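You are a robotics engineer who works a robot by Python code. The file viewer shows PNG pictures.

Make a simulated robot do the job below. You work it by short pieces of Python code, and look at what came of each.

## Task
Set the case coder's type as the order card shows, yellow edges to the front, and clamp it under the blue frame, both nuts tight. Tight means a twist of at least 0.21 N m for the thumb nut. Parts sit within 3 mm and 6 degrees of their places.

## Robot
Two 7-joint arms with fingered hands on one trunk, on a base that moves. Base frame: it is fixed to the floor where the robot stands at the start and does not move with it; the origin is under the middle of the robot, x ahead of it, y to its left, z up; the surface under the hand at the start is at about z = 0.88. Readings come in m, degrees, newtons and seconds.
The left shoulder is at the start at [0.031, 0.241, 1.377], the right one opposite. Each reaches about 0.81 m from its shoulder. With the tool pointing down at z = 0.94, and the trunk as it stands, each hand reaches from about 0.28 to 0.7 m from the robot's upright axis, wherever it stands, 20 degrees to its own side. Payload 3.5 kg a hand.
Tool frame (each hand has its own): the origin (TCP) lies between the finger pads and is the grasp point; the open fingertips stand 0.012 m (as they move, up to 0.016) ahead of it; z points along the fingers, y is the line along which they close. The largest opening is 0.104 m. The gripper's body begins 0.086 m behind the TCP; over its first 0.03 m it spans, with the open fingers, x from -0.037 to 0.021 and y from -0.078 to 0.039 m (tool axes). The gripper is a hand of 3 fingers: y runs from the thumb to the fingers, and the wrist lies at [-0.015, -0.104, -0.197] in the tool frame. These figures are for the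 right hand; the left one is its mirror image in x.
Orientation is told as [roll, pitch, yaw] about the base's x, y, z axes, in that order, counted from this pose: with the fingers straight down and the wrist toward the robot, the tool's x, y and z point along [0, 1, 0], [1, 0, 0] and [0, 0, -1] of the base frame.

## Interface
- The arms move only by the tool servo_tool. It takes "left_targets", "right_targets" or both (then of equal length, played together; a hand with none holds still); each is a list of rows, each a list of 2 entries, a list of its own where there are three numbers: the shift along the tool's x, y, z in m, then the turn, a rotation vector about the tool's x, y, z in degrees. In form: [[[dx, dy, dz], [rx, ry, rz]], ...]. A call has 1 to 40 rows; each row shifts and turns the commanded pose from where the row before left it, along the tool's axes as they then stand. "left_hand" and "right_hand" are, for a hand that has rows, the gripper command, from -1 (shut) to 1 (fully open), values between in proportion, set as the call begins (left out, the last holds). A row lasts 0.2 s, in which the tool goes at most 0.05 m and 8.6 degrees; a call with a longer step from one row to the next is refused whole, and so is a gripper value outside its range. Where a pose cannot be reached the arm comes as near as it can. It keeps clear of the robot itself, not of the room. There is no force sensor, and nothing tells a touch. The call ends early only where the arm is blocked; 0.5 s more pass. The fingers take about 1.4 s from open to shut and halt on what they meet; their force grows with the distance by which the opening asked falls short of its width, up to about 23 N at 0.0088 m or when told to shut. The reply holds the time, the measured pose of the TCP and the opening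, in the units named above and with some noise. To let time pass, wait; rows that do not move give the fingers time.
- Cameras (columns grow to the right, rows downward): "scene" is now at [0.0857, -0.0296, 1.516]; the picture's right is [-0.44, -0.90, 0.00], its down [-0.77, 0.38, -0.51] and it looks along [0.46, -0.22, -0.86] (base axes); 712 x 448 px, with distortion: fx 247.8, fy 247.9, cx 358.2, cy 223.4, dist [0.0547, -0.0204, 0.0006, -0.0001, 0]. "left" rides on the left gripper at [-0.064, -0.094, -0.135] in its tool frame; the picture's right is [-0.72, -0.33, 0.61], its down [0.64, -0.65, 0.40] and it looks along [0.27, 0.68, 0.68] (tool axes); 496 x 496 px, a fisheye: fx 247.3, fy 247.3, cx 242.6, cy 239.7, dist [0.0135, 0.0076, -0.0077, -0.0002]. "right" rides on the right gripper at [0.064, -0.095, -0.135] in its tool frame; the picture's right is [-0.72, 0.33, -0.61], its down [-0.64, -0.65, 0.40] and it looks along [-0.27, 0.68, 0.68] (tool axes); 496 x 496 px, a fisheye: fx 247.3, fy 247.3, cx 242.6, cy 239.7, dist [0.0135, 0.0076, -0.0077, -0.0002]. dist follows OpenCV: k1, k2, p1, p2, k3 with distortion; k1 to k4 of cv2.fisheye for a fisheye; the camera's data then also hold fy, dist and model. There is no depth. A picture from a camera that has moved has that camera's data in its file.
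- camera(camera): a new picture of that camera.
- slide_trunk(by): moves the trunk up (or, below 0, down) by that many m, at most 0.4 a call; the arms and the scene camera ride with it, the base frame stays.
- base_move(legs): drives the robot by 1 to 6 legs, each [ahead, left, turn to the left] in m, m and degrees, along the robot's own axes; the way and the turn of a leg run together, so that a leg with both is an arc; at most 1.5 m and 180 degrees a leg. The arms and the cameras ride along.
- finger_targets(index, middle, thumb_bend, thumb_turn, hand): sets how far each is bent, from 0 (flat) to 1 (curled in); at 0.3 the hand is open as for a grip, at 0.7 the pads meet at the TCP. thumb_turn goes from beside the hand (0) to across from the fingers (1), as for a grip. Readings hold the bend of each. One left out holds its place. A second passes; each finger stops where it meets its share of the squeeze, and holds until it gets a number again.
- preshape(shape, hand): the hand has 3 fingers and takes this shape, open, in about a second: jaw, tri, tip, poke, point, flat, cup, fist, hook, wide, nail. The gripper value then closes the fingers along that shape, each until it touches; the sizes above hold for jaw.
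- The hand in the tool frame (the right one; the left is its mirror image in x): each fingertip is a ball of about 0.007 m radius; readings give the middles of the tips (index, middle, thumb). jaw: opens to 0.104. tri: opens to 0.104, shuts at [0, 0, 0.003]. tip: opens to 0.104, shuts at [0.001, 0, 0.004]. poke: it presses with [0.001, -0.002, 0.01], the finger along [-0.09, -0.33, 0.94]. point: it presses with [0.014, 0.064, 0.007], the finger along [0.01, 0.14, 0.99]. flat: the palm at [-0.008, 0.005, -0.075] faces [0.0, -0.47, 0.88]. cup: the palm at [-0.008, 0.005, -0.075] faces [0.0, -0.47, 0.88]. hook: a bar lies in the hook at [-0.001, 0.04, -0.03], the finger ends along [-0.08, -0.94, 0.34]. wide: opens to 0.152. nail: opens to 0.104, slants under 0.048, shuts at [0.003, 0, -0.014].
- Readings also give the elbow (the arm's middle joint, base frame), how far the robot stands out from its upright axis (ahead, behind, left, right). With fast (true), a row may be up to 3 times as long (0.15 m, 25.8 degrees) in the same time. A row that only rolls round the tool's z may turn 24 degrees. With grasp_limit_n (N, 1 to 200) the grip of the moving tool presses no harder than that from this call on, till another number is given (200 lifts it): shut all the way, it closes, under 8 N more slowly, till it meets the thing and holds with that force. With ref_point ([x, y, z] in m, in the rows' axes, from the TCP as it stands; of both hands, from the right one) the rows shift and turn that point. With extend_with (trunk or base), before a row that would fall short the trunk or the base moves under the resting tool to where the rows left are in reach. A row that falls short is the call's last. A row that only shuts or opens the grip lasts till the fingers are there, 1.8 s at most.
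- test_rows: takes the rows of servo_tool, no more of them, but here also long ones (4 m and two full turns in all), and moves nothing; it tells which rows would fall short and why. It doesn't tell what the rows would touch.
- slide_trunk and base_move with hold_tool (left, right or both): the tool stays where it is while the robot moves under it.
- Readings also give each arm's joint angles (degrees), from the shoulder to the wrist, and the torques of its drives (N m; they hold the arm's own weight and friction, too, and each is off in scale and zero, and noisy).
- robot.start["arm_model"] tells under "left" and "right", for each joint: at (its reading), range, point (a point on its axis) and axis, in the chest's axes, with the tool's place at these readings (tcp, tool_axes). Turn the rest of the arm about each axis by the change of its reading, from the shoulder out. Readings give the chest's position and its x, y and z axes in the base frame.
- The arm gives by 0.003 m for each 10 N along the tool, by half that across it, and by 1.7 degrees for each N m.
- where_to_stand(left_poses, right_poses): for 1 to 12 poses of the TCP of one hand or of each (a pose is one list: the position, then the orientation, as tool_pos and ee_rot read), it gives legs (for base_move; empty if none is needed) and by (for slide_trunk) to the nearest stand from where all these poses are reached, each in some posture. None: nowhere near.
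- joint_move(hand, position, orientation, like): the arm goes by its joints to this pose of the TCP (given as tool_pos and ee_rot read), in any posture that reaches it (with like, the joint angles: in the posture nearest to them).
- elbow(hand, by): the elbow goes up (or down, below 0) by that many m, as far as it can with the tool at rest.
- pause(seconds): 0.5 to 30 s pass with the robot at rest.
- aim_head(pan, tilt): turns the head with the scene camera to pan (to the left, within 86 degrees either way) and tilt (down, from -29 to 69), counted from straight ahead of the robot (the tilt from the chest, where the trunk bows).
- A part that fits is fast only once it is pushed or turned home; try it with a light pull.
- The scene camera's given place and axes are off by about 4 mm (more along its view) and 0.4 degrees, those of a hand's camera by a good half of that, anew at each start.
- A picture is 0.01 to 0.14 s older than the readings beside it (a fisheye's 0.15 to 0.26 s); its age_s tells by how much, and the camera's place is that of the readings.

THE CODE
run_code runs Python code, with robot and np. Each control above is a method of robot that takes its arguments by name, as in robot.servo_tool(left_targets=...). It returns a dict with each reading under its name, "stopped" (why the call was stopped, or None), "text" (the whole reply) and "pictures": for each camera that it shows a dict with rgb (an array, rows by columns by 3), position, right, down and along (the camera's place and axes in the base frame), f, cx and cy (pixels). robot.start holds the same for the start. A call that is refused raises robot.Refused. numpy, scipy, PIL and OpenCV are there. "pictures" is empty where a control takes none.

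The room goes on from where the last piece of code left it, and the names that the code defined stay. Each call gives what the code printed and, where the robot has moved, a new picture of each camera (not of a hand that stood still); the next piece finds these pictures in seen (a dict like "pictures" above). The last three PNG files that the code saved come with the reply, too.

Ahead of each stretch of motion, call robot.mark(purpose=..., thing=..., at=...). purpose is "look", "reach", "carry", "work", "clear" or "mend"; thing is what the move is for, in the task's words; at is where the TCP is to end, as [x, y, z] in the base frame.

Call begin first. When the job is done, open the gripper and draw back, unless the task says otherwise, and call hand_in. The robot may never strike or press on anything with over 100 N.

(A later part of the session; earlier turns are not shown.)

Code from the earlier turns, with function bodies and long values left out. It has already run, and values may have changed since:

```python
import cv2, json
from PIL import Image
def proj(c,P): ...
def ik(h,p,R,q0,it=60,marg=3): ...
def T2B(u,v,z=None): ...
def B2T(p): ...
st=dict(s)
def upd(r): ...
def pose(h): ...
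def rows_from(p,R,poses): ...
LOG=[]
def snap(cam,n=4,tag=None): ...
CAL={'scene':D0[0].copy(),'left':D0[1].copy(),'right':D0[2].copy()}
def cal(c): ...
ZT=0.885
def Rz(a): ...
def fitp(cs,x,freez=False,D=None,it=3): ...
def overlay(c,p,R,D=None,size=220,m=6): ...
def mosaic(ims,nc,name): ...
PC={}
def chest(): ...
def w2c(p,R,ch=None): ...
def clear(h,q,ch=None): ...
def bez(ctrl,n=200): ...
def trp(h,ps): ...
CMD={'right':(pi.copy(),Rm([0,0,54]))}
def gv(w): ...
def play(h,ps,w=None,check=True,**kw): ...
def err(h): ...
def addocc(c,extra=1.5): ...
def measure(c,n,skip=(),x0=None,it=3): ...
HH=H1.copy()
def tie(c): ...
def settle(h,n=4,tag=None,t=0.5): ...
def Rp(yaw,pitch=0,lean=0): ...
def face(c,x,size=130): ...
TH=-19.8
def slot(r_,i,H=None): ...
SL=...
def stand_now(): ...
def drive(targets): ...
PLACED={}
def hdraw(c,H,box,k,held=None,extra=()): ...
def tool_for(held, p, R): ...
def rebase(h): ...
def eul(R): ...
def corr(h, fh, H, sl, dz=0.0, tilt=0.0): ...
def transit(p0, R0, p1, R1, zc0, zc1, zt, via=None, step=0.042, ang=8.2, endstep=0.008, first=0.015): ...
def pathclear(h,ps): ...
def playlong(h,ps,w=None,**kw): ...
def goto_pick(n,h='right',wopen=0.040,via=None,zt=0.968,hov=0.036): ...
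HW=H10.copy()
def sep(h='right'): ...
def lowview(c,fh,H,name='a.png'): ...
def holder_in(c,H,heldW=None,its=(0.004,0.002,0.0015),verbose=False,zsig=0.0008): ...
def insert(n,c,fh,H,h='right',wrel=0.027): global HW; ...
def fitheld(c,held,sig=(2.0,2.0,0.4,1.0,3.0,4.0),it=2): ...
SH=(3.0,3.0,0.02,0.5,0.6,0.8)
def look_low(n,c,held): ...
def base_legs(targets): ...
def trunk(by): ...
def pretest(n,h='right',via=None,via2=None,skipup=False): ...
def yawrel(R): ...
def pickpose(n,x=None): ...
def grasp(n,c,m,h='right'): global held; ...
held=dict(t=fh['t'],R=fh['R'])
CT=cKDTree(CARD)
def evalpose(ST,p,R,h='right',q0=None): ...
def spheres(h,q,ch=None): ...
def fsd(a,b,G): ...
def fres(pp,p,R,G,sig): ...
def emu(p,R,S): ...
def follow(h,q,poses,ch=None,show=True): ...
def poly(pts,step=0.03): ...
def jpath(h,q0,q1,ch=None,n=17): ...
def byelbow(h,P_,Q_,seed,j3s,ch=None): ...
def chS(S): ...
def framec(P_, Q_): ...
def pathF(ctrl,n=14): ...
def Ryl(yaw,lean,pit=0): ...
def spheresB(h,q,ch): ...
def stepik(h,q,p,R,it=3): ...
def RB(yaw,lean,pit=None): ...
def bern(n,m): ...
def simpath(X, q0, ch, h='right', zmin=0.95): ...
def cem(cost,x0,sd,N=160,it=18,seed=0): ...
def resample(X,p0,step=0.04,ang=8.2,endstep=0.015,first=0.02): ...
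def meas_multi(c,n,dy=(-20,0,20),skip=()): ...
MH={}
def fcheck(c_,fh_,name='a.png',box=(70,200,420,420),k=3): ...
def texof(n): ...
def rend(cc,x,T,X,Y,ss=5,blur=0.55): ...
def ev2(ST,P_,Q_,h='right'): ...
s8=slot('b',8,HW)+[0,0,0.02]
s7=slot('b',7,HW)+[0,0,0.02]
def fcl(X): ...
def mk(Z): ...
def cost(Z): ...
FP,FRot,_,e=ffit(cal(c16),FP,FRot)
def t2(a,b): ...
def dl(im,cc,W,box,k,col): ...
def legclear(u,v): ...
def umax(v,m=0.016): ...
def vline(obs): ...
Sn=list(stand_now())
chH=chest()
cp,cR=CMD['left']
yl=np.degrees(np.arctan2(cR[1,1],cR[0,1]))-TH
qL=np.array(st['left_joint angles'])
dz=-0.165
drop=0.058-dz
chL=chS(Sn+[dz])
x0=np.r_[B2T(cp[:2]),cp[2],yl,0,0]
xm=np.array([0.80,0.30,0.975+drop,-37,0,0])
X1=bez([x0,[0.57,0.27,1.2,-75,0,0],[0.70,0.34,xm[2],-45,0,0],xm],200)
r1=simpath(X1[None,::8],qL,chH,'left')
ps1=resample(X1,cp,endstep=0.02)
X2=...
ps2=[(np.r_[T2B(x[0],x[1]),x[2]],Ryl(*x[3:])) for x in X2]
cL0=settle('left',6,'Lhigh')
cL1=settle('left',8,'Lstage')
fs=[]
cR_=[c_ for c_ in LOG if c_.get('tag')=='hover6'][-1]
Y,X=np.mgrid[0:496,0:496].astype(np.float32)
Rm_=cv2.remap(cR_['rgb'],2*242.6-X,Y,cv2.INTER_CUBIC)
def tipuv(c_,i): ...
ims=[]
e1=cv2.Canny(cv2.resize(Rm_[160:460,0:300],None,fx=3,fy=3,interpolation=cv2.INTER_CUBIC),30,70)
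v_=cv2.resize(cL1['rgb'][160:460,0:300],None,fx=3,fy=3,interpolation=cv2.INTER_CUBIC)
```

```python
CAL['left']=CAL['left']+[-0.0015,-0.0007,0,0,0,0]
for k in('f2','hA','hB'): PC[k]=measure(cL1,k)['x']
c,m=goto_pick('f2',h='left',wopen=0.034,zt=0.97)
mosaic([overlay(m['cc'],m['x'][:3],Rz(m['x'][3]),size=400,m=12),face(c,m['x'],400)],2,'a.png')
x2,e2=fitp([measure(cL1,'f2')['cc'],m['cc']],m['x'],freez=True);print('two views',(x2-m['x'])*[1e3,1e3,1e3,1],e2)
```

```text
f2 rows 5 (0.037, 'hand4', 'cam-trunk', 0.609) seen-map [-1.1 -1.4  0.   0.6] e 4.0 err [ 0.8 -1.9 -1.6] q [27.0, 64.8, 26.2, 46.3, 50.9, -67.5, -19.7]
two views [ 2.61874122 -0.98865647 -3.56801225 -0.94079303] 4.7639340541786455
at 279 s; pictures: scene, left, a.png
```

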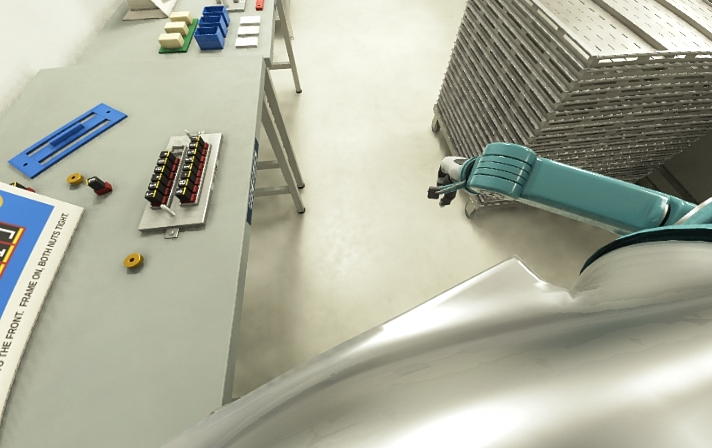

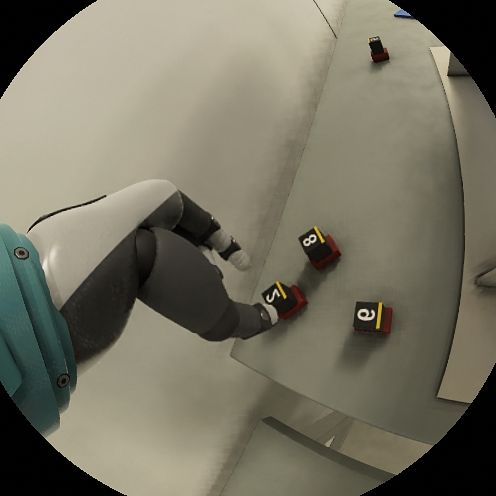

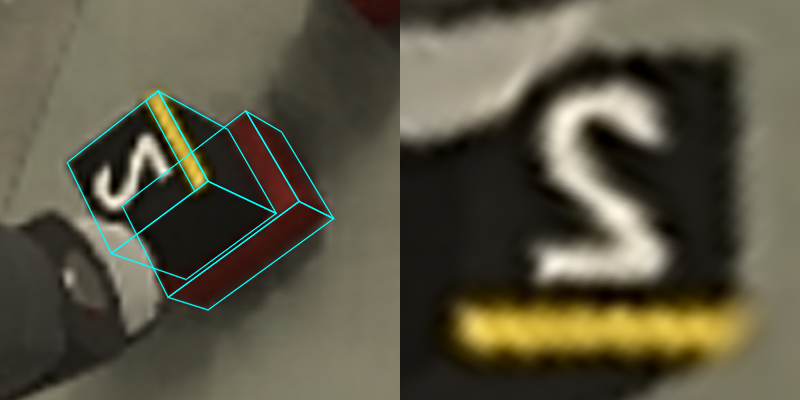

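```python
for k in('f2','hA','hB'):
    a,b,c0_=measure(cL1,k),measure(c,k),measure(cL0,k)
    print(k,[round((fitp(v,b['x'],freez=True,it=2)[0][2]-ZT)*1e3,1) for v in([a['cc'],b['cc']],[c0_['cc'],b['cc']],[b['cc']])],round((fitp([a['cc']],a['x'],freez=True,it=2)[0][2]-ZT)*1e3,1),((a['x']-b['x'])[:2]@Rz(TH)[:2,:2]*1e3).round(1),((c0_['x']-b['x'])[:2]@Rz(TH)[:2,:2]*1e3).round(1))
```

```text
f2 [np.float64(-3.5), np.float64(-3.7), np.float64(2.5)] 1.2 [0.6 1.7] [1.5 2.3]
hA [np.float64(-3.1), np.float64(-0.4), np.float64(1.3)] 2.6 [0.4 2. ] [1.1 0.8]
hB [np.float64(-4.2), np.float64(-1.8), np.float64(2.7)] 4.2 [0.6 1.8] [1.5 0.3]
at 279 s; pictures: none, as the robot has not moved
```

```python
grasp('f2',c,m,h='left');print(st['left_joint angles'],st['left_fingertips'])
cg=snap('left',3,'Lgrip');cg['tp'],cg['tR']=pose('left');cg['tips']=np.array(st['left_fingertips']);addocc(tie(cg))
fg_=fitheld(cg,held,SH,it=3);print(fg_['d'].round(1),fg_['e'],held['t'].round(4));mosaic([overlay(cal(cg),*fg_['W'],size=500,m=20)],1,'a.png')
```

```text
at grip: off [ 1.  -0.8  3.1] e 2.1 yaw 4.6
 width 0.0131 sep 0.0285
[25.4, 62.0, 26.8, 44.6, 50.4, -63.4, -20.8] [[-0.0011, 0.0132, 0.0044], [0.0076, -0.0034, -0.051], [-0.0001, -0.0152, 0.0025]]
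[ 0.3 -0.5 -0.   0.5 -0.7  1.1] 4.061407618264092 [ 0.0003 -0.001   0.0266]
at 281 s; pictures: scene, left, a.png
```

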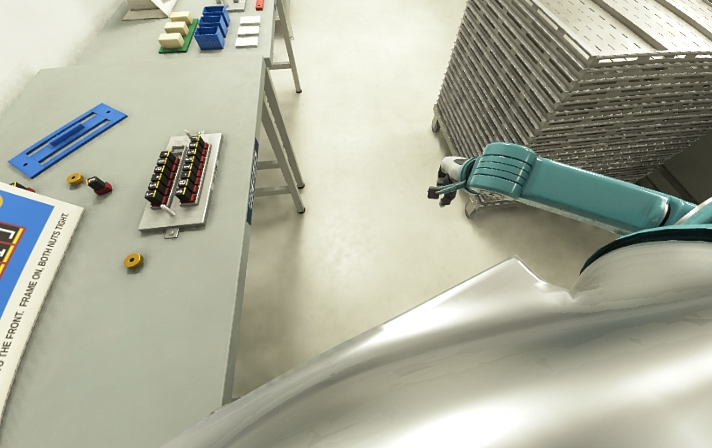

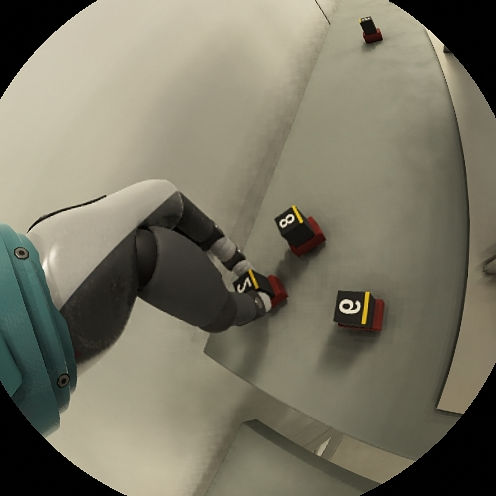

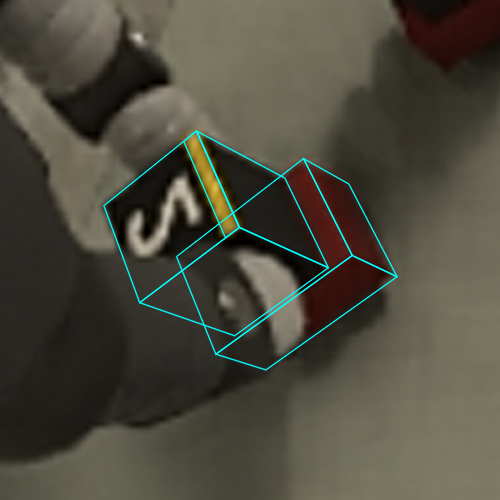

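```python
held=dict(t=fg_['t'],R=fg_['R']);cp,cR=CMD['left'];yl=np.degrees(np.arctan2(cR[1,1],cR[0,1]))-TH;u_,v_=B2T(cp[:2]);qL=np.array(st['left_joint angles'])
Xa=np.linspace([u_,v_,cp[2],yl,0,0],[u_,v_+0.002,0.945,yl,0,0],12)
Xb=bez([Xa[-1],[u_,v_+0.03,0.975,yl,0,0],[u_-0.01,0.42,0.97,yl,0,0],[0.62,0.42,0.97,-55,0,0],[0.46,0.36,0.97,-75,0,0],[0.42,0.2,0.97,-100,0,0]],200);X=np.vstack([Xa,Xb[1:]])
r1=simpath(X[None,::5],qL,chest(),'left');print({k:r1[k].round(3) for k in('q','cl','mg','er','sf','low')})
ps=resample(X,cp,step=0.04,first=0.008,endstep=0.02);print(len(ps),trp('left',ps),pathclear('left',ps),min(CT.query(P_+Q_@held['t'])[0] for P_,Q_ in ps))
_=follow('left',qL,ps[::2])
```

```text
{'q': array([[  -9.014,   25.811,   60.508,  139.952,   77.335, -113.371,  -27.199]]), 'cl': array([0.012]), 'mg': array([-0.733]), 'er': array([0.]), 'sf': array([0.192]), 'low': array([0.892])}
18 every row is in reach (0.043, 'hand4', 'cam-trunk', 0.339) 0.07410869071619564
[0.822 0.201 0.925] True [ 24.  63.  28.  47.  51. -65. -20.] (np.float64(0.044), 'fore5') elbow [0.48 0.36 1.09]
[0.819 0.233 0.958] True [ 14.  65.  38.  53.  53. -70. -19.] (np.float64(0.043), 'hand4') elbow [0.48 0.39 1.1 ]
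[0.789 0.303 0.967] True [ -6.  60.  63.  65.  54. -79. -25.] (np.float64(0.069), 'hand4') elbow [0.46 0.43 1.08]
[0.731 0.352 0.97 ] True [-15.  50.  79.  80.  57. -90. -31.] (np.float64(0.122), 'hand4') elbow [0.42 0.46 1.04]
[0.658 0.371 0.97 ] True [-19.  39.  87.  97.  63. -99. -35.] (np.float64(0.126), 'hand3') elbow [0.38 0.49 1.01]
[0.582 0.363 0.97 ] True [ -20.   30.   89.  112.   70. -107.  -36.] (np.float64(0.085), 'hand3') elbow [0.34 0.49 0.99]
[0.513 0.331 0.97 ] True [ -20.   24.   88.  126.   77. -112.  -35.] (np.float64(0.054), 'fing') elbow [0.31 0.49 0.97]
[0.457 0.279 0.97 ] True [ -17.   22.   79.  136.   80. -113.  -31.] (np.float64(0.063), 'fing') elbow [0.3  0.47 0.96]
[0.425 0.217 0.97 ] True [ -13.   25.   65.  140.   79. -112.  -27.] (np.float64(0.09), 'fing') elbow [0.32 0.45 0.96]
at 281 s; pictures: scene
```

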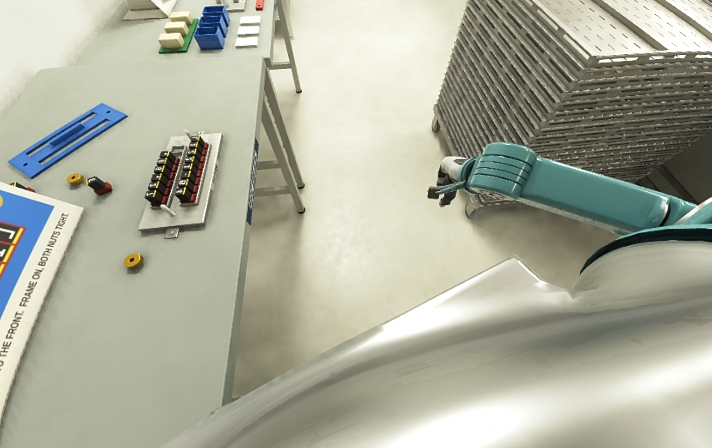

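```python
Xb=bez([Xa[-1],[u_,v_+0.03,0.975,yl,0,0],[u_-0.02,0.38,0.97,yl-3,0,0],[0.64,0.35,0.97,-62,0,0]],200);X=np.vstack([Xa,Xb[1:]])
ps=resample(X,cp,step=0.038,first=0.008,endstep=0.02);print(len(ps),trp('left',ps),pathclear('left',ps))
P8,Q8=tool_for(held,slot('b',8,HW),Rz(HW[3]+180));robot.mark(purpose='carry',thing='type 2',at=P8.tolist())
playlong('left',ps);print(st['left_joint angles'],sep('left'),clear('left',np.array(st['left_joint angles'])))
trunk(0.125);print(B2T(pose('left')[0][:2]),pose('left')[0][2],pose('right')[0][2],sep('left'))
```

```text
10 every row is in reach (0.042, 'hand4', 'cam-trunk', 0.514)
[-21.1, 38.8, 84.0, 99.1, 67.8, -98.6, -36.4] 0.0282442914586293 (np.float64(0.097), 'hand3', 'wall', np.float64(0.212))
chest [0.0637, 0.2935, 1.3345] [-0.0217, -0.9986, -0.0478] [-0.429, 0.325]
[0.64035737 0.34894254] 1.0944 0.9818 0.0282442914586293
at 286 s; pictures: scene, right, left
```

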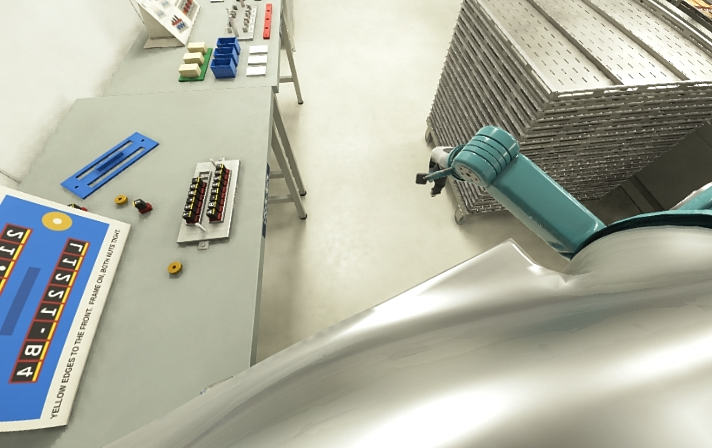

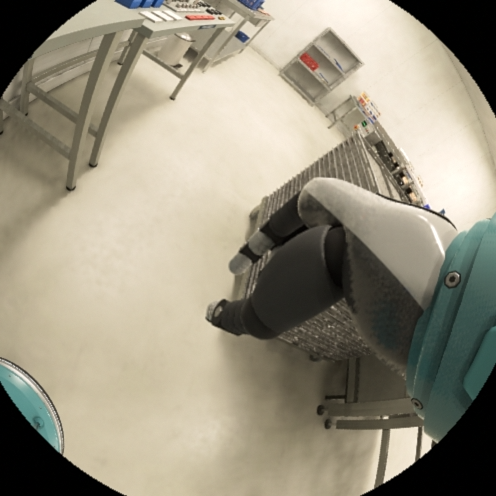

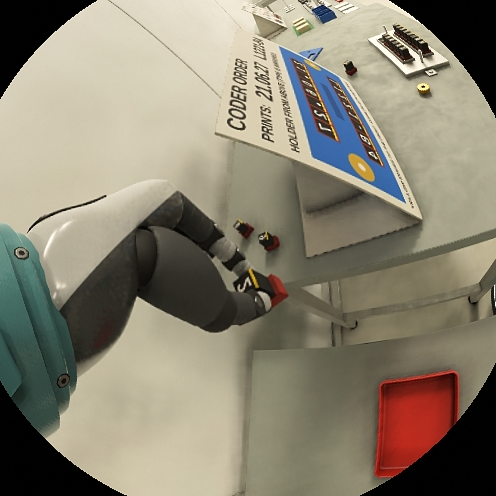

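```python
B3=np.array([[u,v,hd] for u in(-0.02,-0.04,-0.06) for v in np.arange(-0.33,-0.16,0.04) for hd in (5,10,15,20,25)]);DZ=(-0.085,-0.04,0.02,0.07)
STs=np.array([list(b)+[dz] for b in B3 for dz in DZ]);E={}
E['b8']=ev2(STs,s8,Ryl(-90,0),'left');E['1r']=ev2(STs,PC['1r'][:3]+[0,0,0.02],Rp(PC['1r'][3]+180));E['b7']=ev2(STs,s7,Ryl(0,0))
E['fp']=ev2(STs,np.r_[HW[:2],0.925],Ryl(90,0));E['fg']=ev2(STs,np.r_[FP[:2],0.9],Ryl(53.5,0))
E['nB']=ev2(STs,np.r_[T2B(0.555,-0.27),0.895],Ryl(90,0));E['nA']=ev2(STs,np.r_[T2B(0.366,-0.05),0.895],Ryl(0,0),'left')
for y in(-30,30,90,150): E['B',y]=evalpose(STs,np.r_[T2B(0.313,-0.359),0.93],Ryl(y,0))[0]
for y in(30,-30,-90,-150): E['A',y]=evalpose(STs,np.r_[T2B(0.313,-0.143),0.93],Ryl(y,0),'left')[0]
Er={k:v.reshape(len(B3),len(DZ)) for k,v in E.items()}
s1=np.min([Er[k][:,1] for k in('b8','1r','b7','fp','fg')],0);s2=np.min([Er[k] for k in Er if isinstance(k,tuple)],0).max(1)
for i in np.argsort(-np.minimum(s1,s2)-0.1*s1)[:6]: print(B3[i].round(3),s1[i].round(),s2[i].round(),{(k if isinstance(k,str) else k[0]+str(k[1])):v[i].astype(int).tolist() for k,v in Er.items()})
```

```text
[-0.04 -0.29 20.  ] 14.0 5.0 {'b8': [17, 15, 8, -99], '1r': [23, 22, -99, -99], 'b7': [-8, 14, 24, 28], 'fp': [16, 22, 33, 39], 'fg': [26, 26, -99, -99], 'nB': [16, 16, -99, -99], 'nA': [24, 24, 24, 23], 'B-30': [-25, -15, 4, 13], 'B30': [-99, 7, 17, 18], 'B90': [13, 21, 33, 41], 'B150': [33, 39, 41, 41], 'A30': [-3, 6, 11, 11], 'A-30': [26, 30, 33, 33], 'A-90': [41, 41, 40, 33], 'A-150': [23, 23, 13, -99]}
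[-0.02 -0.29 15.  ] 6.0 2.0 {'b8': [25, 24, 19, 11], '1r': [23, 20, -99, -99], 'b7': [-16, 6, 16, 17], 'fp': [16, 23, 34, 36], 'fg': [26, 26, -99, -99], 'nB': [16, 16, -99, -99], 'nA': [22, 24, 24, 23], 'B-30': [-29, -20, -5, 2], 'B30': [-99, 5, 7, 8], 'B90': [13, 21, 33, 41], 'B150': [33, 38, 41, 41], 'A30': [-15, -1, 6, 8], 'A-30': [17, 22, 24, 25], 'A-90': [39, 41, 41, 41], 'A-150': [26, 27, 28, 15]}
[-0.06 -0.25 20.  ] 4.0 3.0 {'b8': [8, 4, -99, -99], '1r': [23, 18, -99, -99], 'b7': [4, 11, 23, 34], 'fp': [16, 22, 33, 39], 'fg': [26, 18, -99, -99], 'nB': [16, 16, -99, -99], 'nA': [24, 24, 24, 24], 'B-30': [-16, 10, 18, 25], 'B30': [-99, 8, 21, 33], 'B90': [16, 24, 36, 41], 'B150': [35, 37, 40, 41], 'A30': [-5, 2, 6, 5], 'A-30': [27, 30, 33, 33], 'A-90': [40, 37, 32, 25], 'A-150': [19, 13, -99, -99]}
[-0.04 -0.25 15.  ] 13.0 2.0 {'b8': [17, 14, 8, -99], '1r': [23, 16, -99, -99], 'b7': [5, 12, 23, 33], 'fp': [16, 23, 33, 38], 'fg': [26, 20, -99, -99], 'nB': [16, 16, -99, -99], 'nA': [23, 24, 24, 23], 'B-30': [-20, -1, 16, 21], 'B30': [-99, 8, 21, 24], 'B90': [16, 24, 36, 41], 'B150': [34, 37, 39, 41], 'A30': [-19, -7, 1, 3], 'A-30': [18, 21, 23, 24], 'A-90': [41, 41, 41, 36], 'A-150': [26, 26, 19, -99]}
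[-0.04 -0.25 20.  ] 8.0 0.0 {'b8': [11, 8, -99, -99], '1r': [23, 23, -99, -99], 'b7': [1, 9, 20, 31], 'fp': [12, 18, 29, 38], 'fg': [26, 26, -99, -99], 'nB': [16, 16, -99, -99], 'nA': [24, 24, 24, 24], 'B-30': [-17, 1, 19, 23], 'B30': [-99, 5, 18, 24], 'B90': [12, 20, 32, 41], 'B150': [31, 38, 41, 41], 'A30': [-15, -5, 0, 1], 'A-30': [18, 21, 23, 24], 'A-90': [41, 40, 35, 29], 'A-150': [23, 19, 4, -99]}
[-0.02 -0.25 10.  ] 13.0 -1.0 {'b8': [24, 23, 18, 11], '1r': [23, 12, -99, -99], 'b7': [6, 13, 23, 23], 'fp': [17, 23, 34, 39], 'fg': [26, 21, -99, -99], 'nB': [16, 16, -99, -99], 'nA': [18, 24, 24, 23], 'B-30': [-22, -10, 5, 11], 'B30': [-99, 8, 15, 15], 'B90': [16, 24, 36, 41], 'B150': [34, 36, 38, 40], 'A30': [-27, -15, -4, 0], 'A-30': [9, 12, 14, 15], 'A-90': [34, 41, 41, 41], 'A-150': [29, 30, 31, 24]}
at 286 s; pictures: none, as the robot has not moved
```

```python
S5=np.array([-0.04,-0.285,19.]);a=stand_now();leg=base_legs([S5])[0];print(leg,st['right_elbow'],st['left_elbow'])
def arc(a,leg,t):
    th=np.radians(leg[2])*t;M_=np.array([[np.sin(th),-(1-np.cos(th))],[1-np.cos(th),np.sin(th)]])/np.radians(leg[2]);return np.r_[a[:2]+Rz(a[2])[:2,:2]@M_@leg[:2],a[2]+leg[2]*t]
worst=[]
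for t in np.linspace(0.001,1,13):
    s_=arc(a,leg,t);ct=chS(list(s_)+[-0.04]);o=[]
    for h in('left','right'):
        q=np.array(st[h+'_joint angles']);o+=[clear(h,q,ct)[0],round(min(x[0][2]-x[1] for x in spheres(h,q,ct)),3)]
    worst.append(o+[legclear(*s_[:2])])
print(np.min(worst,0));assert np.min(worst,0)[[0,2]].min()>0.04 and np.min(worst,0)[[1,3]].min()>0.945
drive([S5]);rebase('left');rebase('right');print(sep('left'))
cp,cR=CMD['left'];print(B2T(cp[:2]),cp[2],yawrel(cR))
```

```text
[0.30239051800523137, -0.5906626314699003, 90.5] [-0.3694, 0.3011, 1.1025] [0.5245, 0.3484, 1.143]
[0.068      1.085      0.327      0.979      0.03285799]
legs [[0.302, -0.591, 90.5]] now [-0.0398 -0.2849 18.6   ] stands out [0.408, 0.24, 0.715, 0.509]
0.02634596743336634
[-0.07890314  0.40012776] 1.0926 9.700000000000003
at 290 s; pictures: scene, right, left
```

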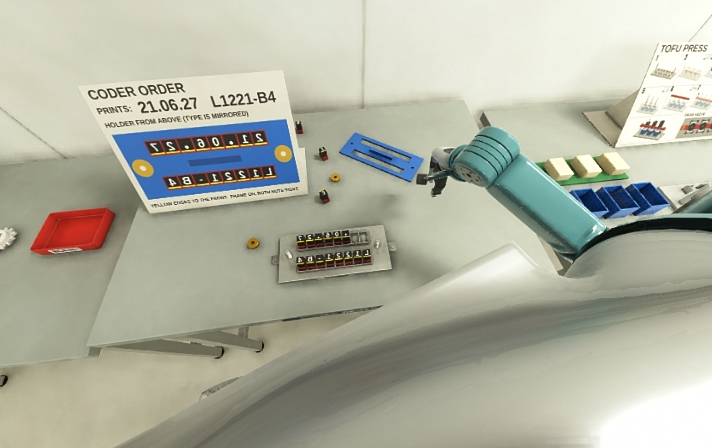

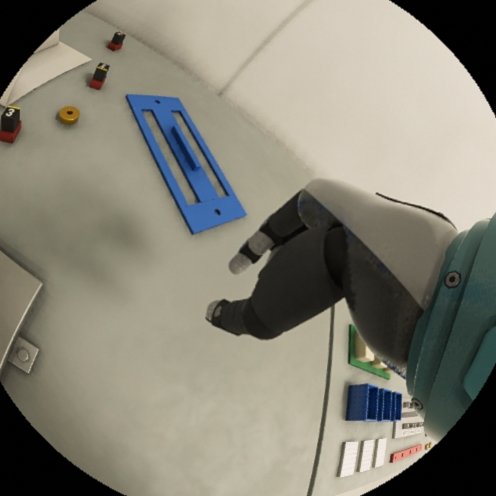

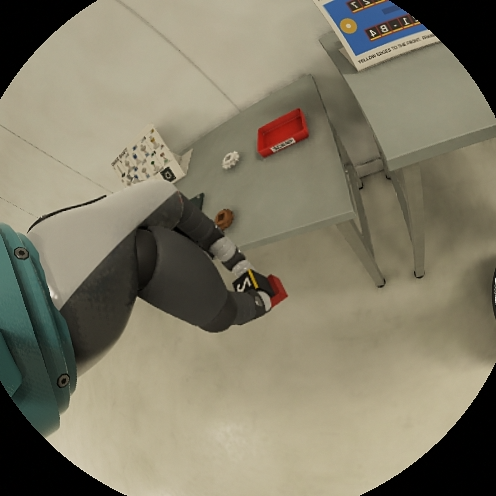

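```python
def ytab(R,near=0): y=np.degrees(np.arctan2(R[1,1],R[0,1]))-TH;return (y-near+180)%360-180+near
P8,Q8=tool_for(held,slot('b',8,HW)+[0,0,0.0155],Rz(HW[3]+180));y8=ytab(Q8);print(B2T(P8[:2]),P8[2],y8,eul(Ryl(y8,0).T@Q8))
qL=np.array(st['left_joint angles']);u8,v8=B2T(P8[:2]);u_,v_=B2T(cp[:2]);yl=ytab(cR)
Xa=bez([[u_,v_,cp[2],yl,0,0],[0.2,0.25,1.04,-15,0,0],[0.36,-0.05,0.99,-70,0,0],[u8,v8+0.03,0.995,y8,0,0],[u8,v8,0.99,y8,0,0],[u8,v8,0.966,y8,0,0]],300);X=np.vstack([Xa,np.linspace(Xa[-1],np.r_[u8,v8,P8[2],y8,0,0],20)[1:]])
r1=simpath(X[None,::6],qL,chest(),'left');print({k:r1[k].round(3) for k in('q','cl','mg','er','sf','low')})
ps=resample(X,cp,step=0.044,first=0.015,endstep=0.008);ps[-1]=(P8,Q8);print(len(ps),trp('left',ps+[(P8-[0,0,0.016],Q8)]),pathclear('left',ps));print([(B2T(P_[:2]).round(3).tolist(),round(float(P_[2]),3)) for P_,_ in ps[-9:]])
SR=spheres('right',np.array(st['right_joint angles']));print('other arm',min(np.linalg.norm(a[0]-b[0])-a[1]-b[1] for a in spheres('left',r1['q'][0]) for b in SR))
```

```text
[ 0.34099841 -0.32845999] 0.9382532781247183 -88.8014477816302 [-0.38  0.49 -0.  ]
{'q': array([[ 38.456, -13.039, -51.542,  68.726,  50.161, -78.379, -54.009]]), 'cl': array([0.198]), 'mg': array([9.961]), 'er': array([0.]), 'sf': array([0.059]), 'low': array([0.932])}
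24 every row is in reach (0.198, 'fing', 'cam-trunk', 0.242)
[([0.309, -0.11], 1.003), ([0.32, -0.152], 0.999), ([0.329, -0.194], 0.995), ([0.335, -0.237], 0.992), ([0.34, -0.279], 0.987), ([0.341, -0.319], 0.979), ([0.341, -0.328], 0.959), ([0.341, -0.328], 0.946), ([0.341, -0.328], 0.938)]
other arm 0.0899064271366409
at 290 s; pictures: scene
```

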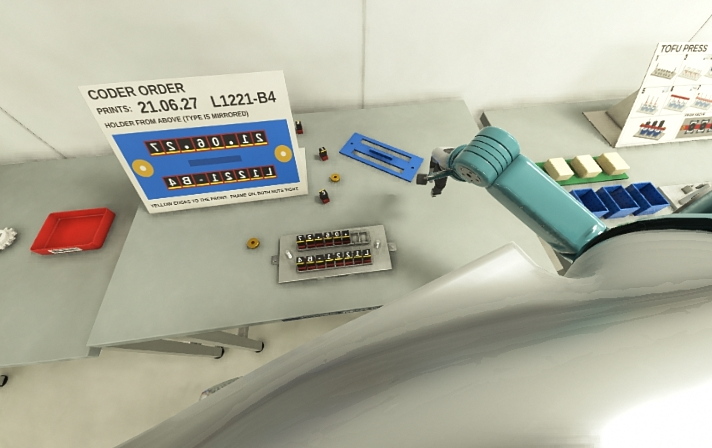

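```python
ps=resample(X,cp,step=0.041,first=0.015,endstep=0.006);ps[-1]=(P8,Q8)
robot.mark(purpose='carry',thing='type 2',at=(P8-[0,0,0.0155]).tolist())
playlong('left',ps);c=settle('left',5,'lowf2');print(err('left'),sep('left'))
fh,H=look_low('f2',c,held)
Image.fromarray(hdraw(c,H,np.array([160,150,420,410]),3.5,fh['W'],[(slot(*k,H),Rz(H[3]+180)) for k in PLACED])).save('a.png')
```

```text
(array([ 1.1, -0.5,  1.5]), array([-0.06,  0.22, -0.1 ])) 0.02621011255221923
 held [ 0.5  0.   0.  -1.  -0.3 -0.9] e 4.1 free [ 0.  -0.2  0.  -0.7 -0.4 -1. ] | b0:10/-0.0/0.4 b1:10/-0.0/0.4 e0+1:14/-0.0/0.1 e0-1:19/0.1/0.2 e1-1:5/0.2/0.0 r0:2/-0.1/0.0 r1:2/-0.6/0.0
 in pocket axes [ 0.48 -0.64 16.83] [ 1.09 -0.53  0.7 ] H shift [ 0.81 -0.32  0.21  0.1 ] q [53.4, -5.3, -74.9, 69.1, 72.5, -62.4, -45.3]
at 296 s; pictures: scene, left, a.png
```

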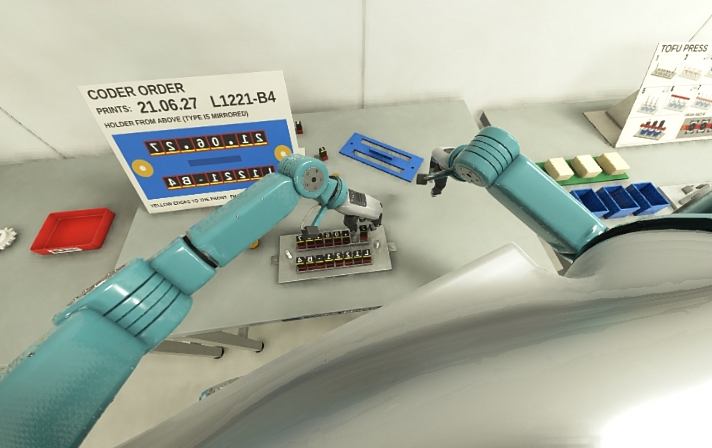

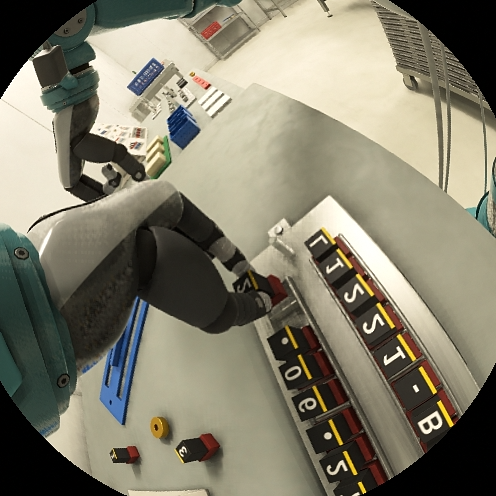

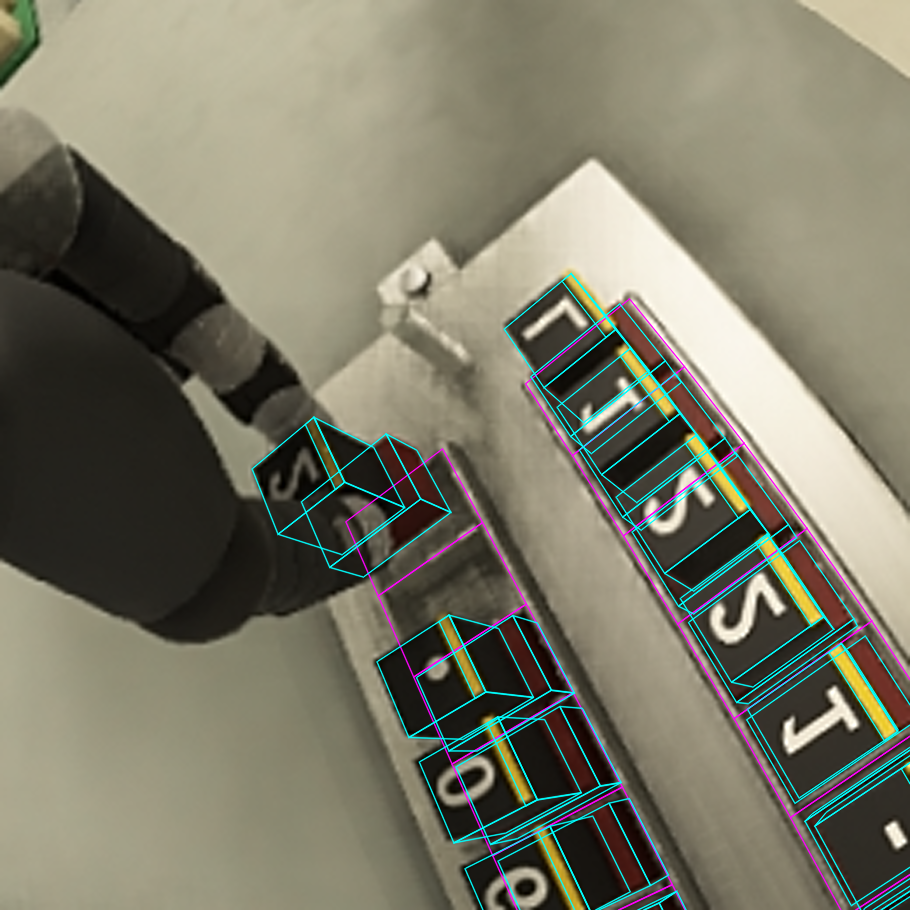

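```python
cq=insert('f2',c,fh,H,h='left',wrel=0.023);print(st['left_fingertips'])
c_=snap('left',4,'rel8');c_['tp'],c_['tR']=pose('left');c_['tips']=np.array(st['left_fingertips']);addocc(tie(c_));H_,inf=holder_in(c_,HW);print(inf)
Image.fromarray(hdraw(c_,H_,np.array([200,210,350,380]),6,None,[(slot(*k,H_),Rz(H_[3]+180)) for k in PLACED])).save('a.png')
```

```text
inserted: shift in hand px [0. 0.] 0.98 err [ 0.9 -1.4  1.3]
[[0.0, 0.0173, 0.0038], [0.0091, -0.0036, -0.0521], [0.0001, -0.0192, 0.0029]]
b0:9/-0.1/0.3 b1:9/-0.1/0.4 e0-1:19/0.1/0.2 e1-1:4/0.3/0.0
at 299 s; pictures: scene, left, a.png
```

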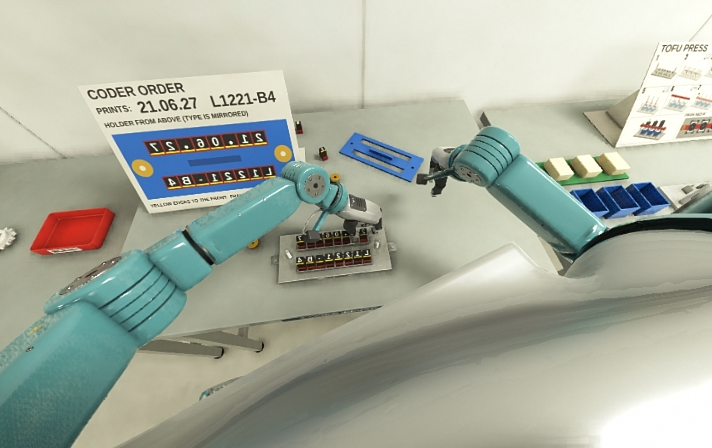

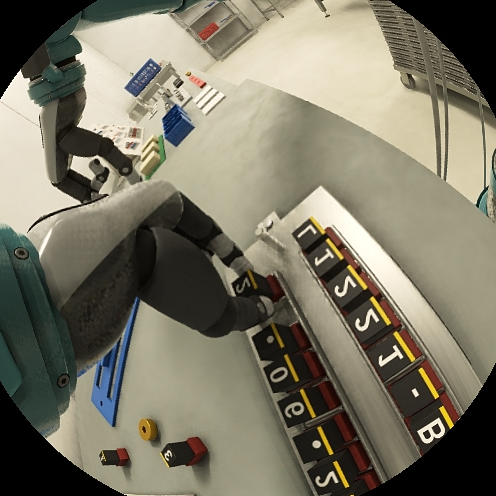

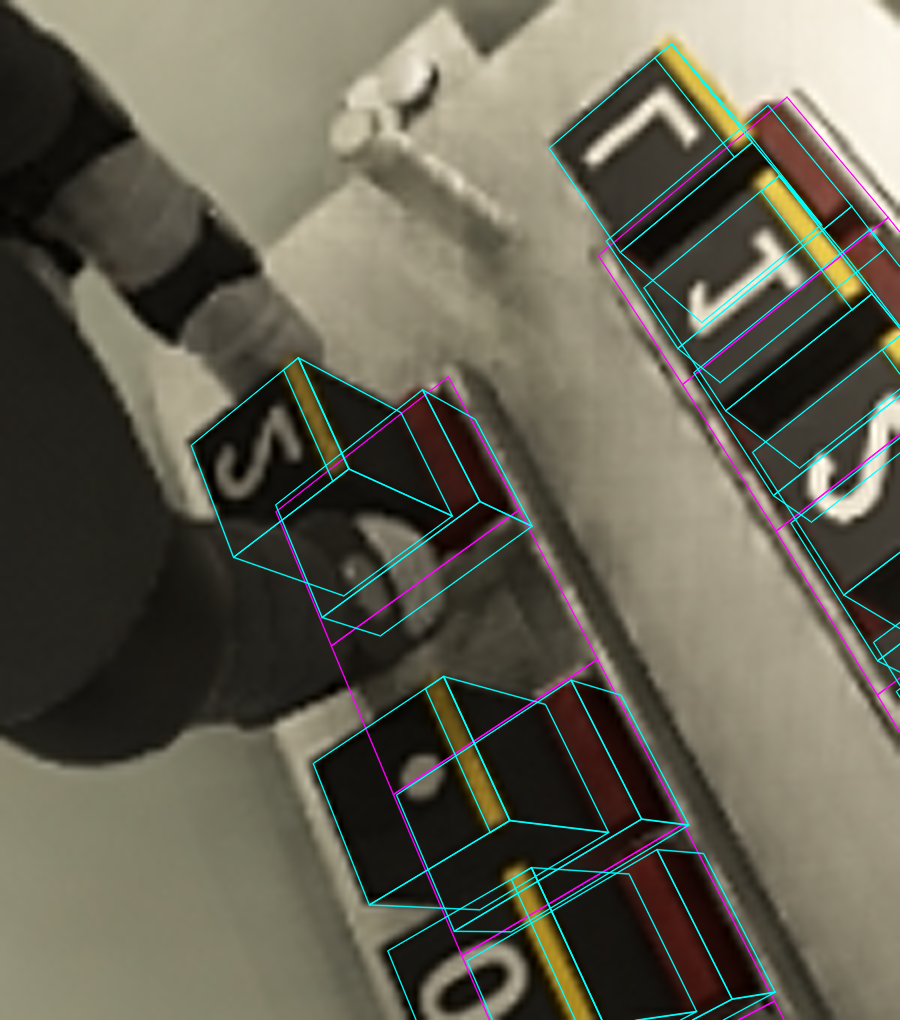

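```python
cpL,cRL=CMD['left'];cpR,cRR=CMD['right'];uL,vL=B2T(cpL[:2]);yL=ytab(cRL)
NA=np.array([0.3277,-0.1712]);NB=np.array([0.4293,-0.4428]);uA,vA=B2T(NA)
XL=np.vstack([np.linspace([uL,vL,cpL[2],yL,0,0],[uL,vL,0.952,yL,0,0],20),bez([[uL,vL,0.952,yL,0,0],[uL,vL,0.985,yL,0,0],[0.36,-0.2,0.985,-60,0,0],[uA,vA+0.015,0.975,-10,0,0]],200)[1:]])
psL=resample(XL,cpL,first=0.012,endstep=0.02)
P_,Q_=pickpose('1r');psR=transit(cpR,cRR,P_+[0,0,0.036],Q_,0.95,0.95,0.975,endstep=0.012);print(len(psL),len(psR))
def pad(ps,c0,n,lead=0): ps=[c0]*lead+list(ps);return ps+[ps[-1]]*(n-len(ps))
def both(psL,psR,leadL=0,leadR=0,go=False,wL=None,wR=None,**kw):
    n=max(len(psL)+leadL,len(psR)+leadR);A,B=pad(psL,CMD['left'],n,leadL),pad(psR,CMD['right'],n,leadR)
    qa,qb=np.array(st['left_joint angles']),np.array(st['right_joint angles']);dm=9;cl=9
    for (a,b) in zip(A,B):
        qa,_=ik('left',*w2c(*a),qa,marg=1);qb,_=ik('right',*w2c(*b),qb,marg=1);Sa,Sb=spheres('left',qa),spheres('right',qb)
        dm=min(dm,min(np.linalg.norm(x[0]-y[0])-x[1]-y[1] for x in Sa[5:] for y in Sb[5:]));cl=min(cl,clear('left',qa)[0],clear('right',qb)[0])
    ra,rb=rows_from(*CMD['left'],A),rows_from(*CMD['right'],B);t=robot.test_rows(left_targets=ra,right_targets=rb)['text'];ok=t.count('every row is in reach')==2 or ('fall short' not in t)
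    print('rows',n,'arms',round(dm,3),'card',cl,qa.round(),qb.round(),'ok' if ok else t)
    if go:
        assert ok and dm>0.015 and cl>0.01
        if wL is not None: kw['left_hand']=gv(wL)
        if wR is not None: kw['right_hand']=gv(wR)
        upd(robot.servo_tool(left_targets=ra,right_targets=rb,**kw));CMD['left'],CMD['right']=A[-1],B[-1]
both(psL,psR,leadR=5);print(pretest('1r'))
```

```text
12 11
rows 16 arms 0.079 card 0.047 [ 50.  38. -68. 108.  35. -63.  38.] [ 55.   8. -32.  45.  21. -54.  14.] ok
 clearance (0.044, 'hand2', 'cam-trunk', 0.072)
(12, 'right hand would fall short: row 9, 10, 11, 12 (row 9: the arm would meet the other arm; short by 0.03 m and 2.0 degrees; another posture of the arm reaches the last pose; with extend_with the robot looks for a place from which the rows are in reach)\nright fingertips at the last pose, as now bent (base frame): [[0.238, -0.41, 0.919], [0.213, -0.41, 0.971], [0.197, -0.397, 0.92]]')
at 299 s; pictures: scene
```

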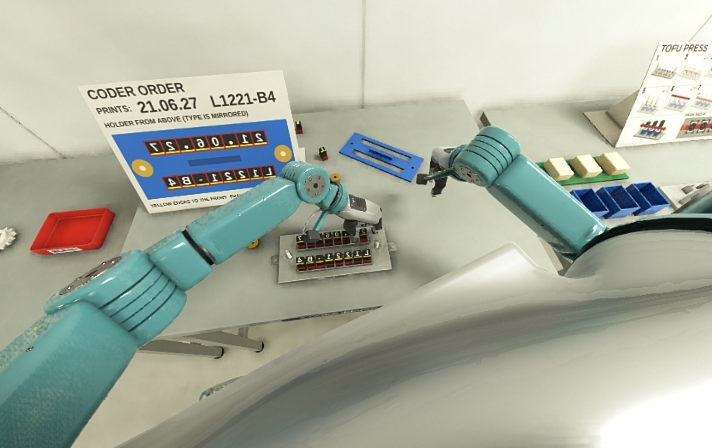

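```python
robot.mark(purpose='reach',thing='type 1',at=P_.tolist())
both(psL,psR,leadR=4,go=True,wR=0.034)
c=settle('right',3,'hover1r');m=measure(c,'1r');print(((m['x']-PC['1r'])*[1e3,1e3,0,1]).round(1),m['e'],err('right'),c['q'],st['left_joint angles'])
mosaic([overlay(m['cc'],m['x'][:3],Rz(m['x'][3]),size=300,m=12),face(c,m['x'],300)],2,'b.png');print(pretest('1r'))
```

```text
rows 15 arms 0.079 card 0.047 [ 50.  38. -68. 108.  35. -63.  38.] [ 55.   8. -32.  45.  21. -54.  14.] ok
[ 0.2 -0.9  0.  -0.7] 10.423715424220028 (array([-1.2,  0.9,  0.7]), array([0.29, 0.12, 0.13])) [54.5, 7.3, -30.4, 45.0, 20.5, -54.8, 12.6] [52.1, 38.6, -70.1, 108.3, 36.0, -62.6, 39.5]
 clearance (0.044, 'hand2', 'cam-trunk', 0.072)
True
at 303 s; pictures: scene, right, left, b.png
```

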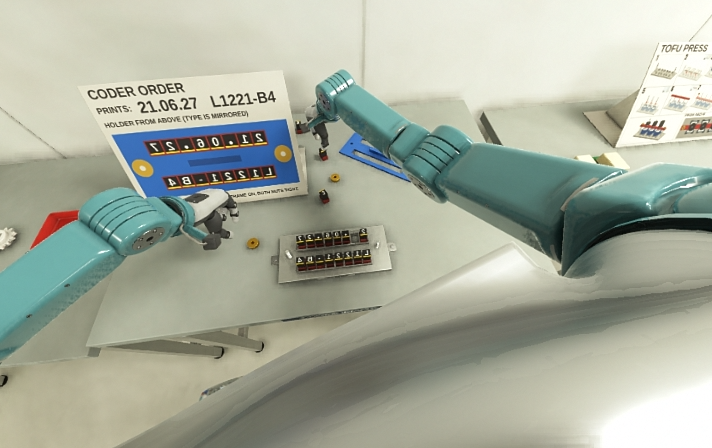

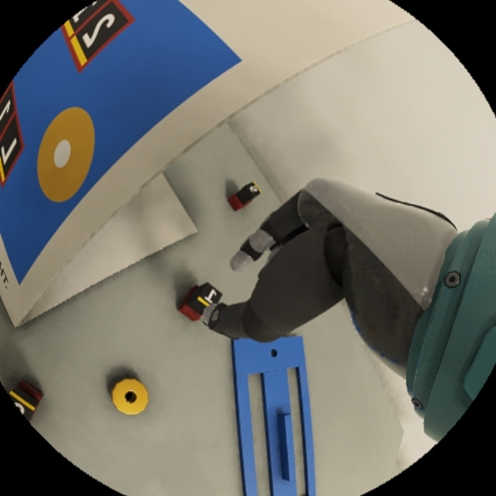

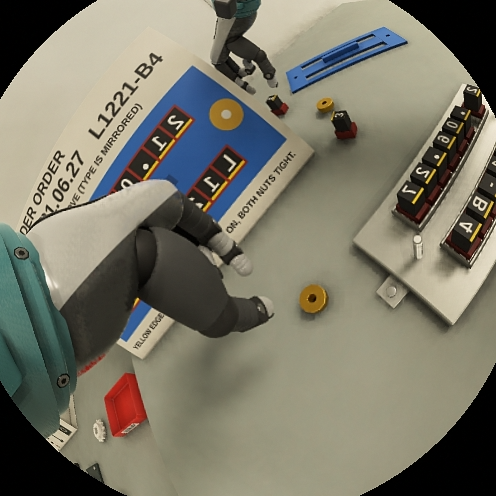

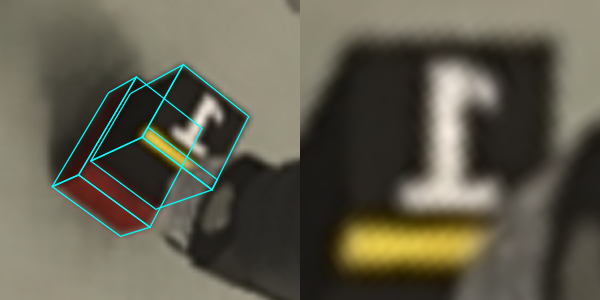

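```python
grasp('1r',c,m)
P_,Q_=tool_for(held,slot('b',7,HW)+[0,0,0.040],Rz(HW[3]+180));robot.mark(purpose='carry',thing='type 1',at=(P_-[0,0,0.04]).tolist())
ps=transit(*CMD['right'],P_,Q_,0.955,0.969,0.978,first=0.012);r,cl=playlong('right',ps)
c=settle('right',4,'high1r');print(cl,sep(),err('right'));fh,H=look_low('1r',c,held);lowview(c,fh,H)
```

```text
at grip: off [ 0.8 -1.7  2.9] e 7.4 yaw -0.4
 width 0.0129 sep 0.0293
(0.04, 'hand2', 'cam-trunk', 0.075) 0.029286344940944748 (array([-1.2, -1.1,  0.2]), array([-0.09,  0.03,  0.2 ]))
 held [-0.1 -0.   0.   0.  -1.2 -0.7] e 5.3 free [ 0.   0.   0.  -0.1 -0.2 -0.2] | b0:14/0.1/0.3 b1:14/0.0/0.5 e0+1:1/-0.4/0.0 e0-1:23/-0.0/0.1 e1-1:2/1.3/0.0 r0:1/-0.3/0.0
 in pocket axes [-0.5  -0.35 39.84] [ 1.31 -0.03  1.  ] H shift [-0.8  -1.48  0.32 -0.1 ] q [8.0, 18.3, -40.2, 129.5, -14.6, -102.3, 56.3]
at 308 s; pictures: scene, right, a.png
```

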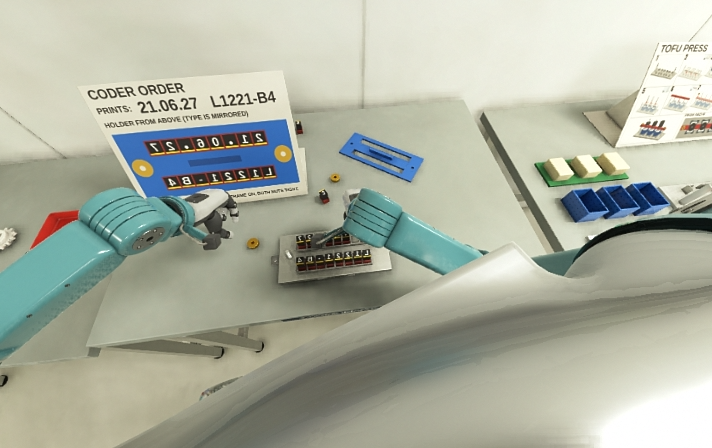

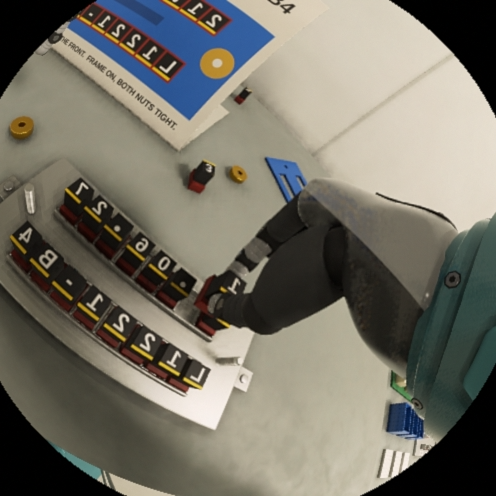

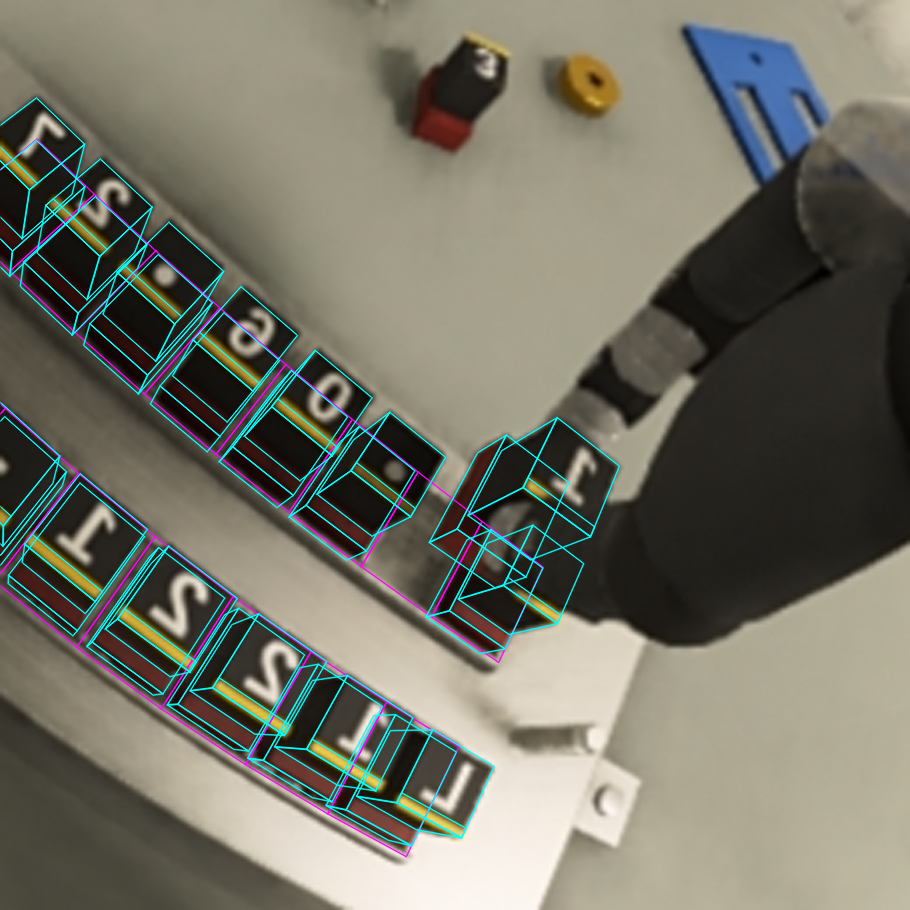

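```python
held=dict(t=fh['t'],R=fh['R']);HW=np.r_[H[:2],HH[2],H[3]]
P_,Q_=corr('right',fh,H,SL['1r'],dz=0.0145,tilt=0.7);cp,cR=CMD['right'];d=P_[2]-cp[2]
play('right',[(P_-[0,0,d*f_],Q_) for f_ in(0.8,0.42,0.12,0)])
c=settle('right',4,'low1r');fh,H=look_low('1r',c,held);lowview(c,fh,H)
```

```text
held [ 0.6  0.1  0.  -0.3  0.4  1.8] e 4.0 free [ 0.1  0.   0.  -0.2  0.2  0.8] | b0:12/0.1/0.3 b1:12/-0.0/0.6 e0-1:22/0.0/0.2 e1+1:3/-1.1/0.1 e1-1:1/1.3/0.0
 in pocket axes [ 0.25  1.52 14.32] [-0.16 -0.18 -1.69] H shift [-0.06  0.1   0.57 -0.02] q [5.5, 18.8, -39.9, 125.9, -15.2, -96.6, 58.9]
at 310 s; pictures: scene, right, a.png
```

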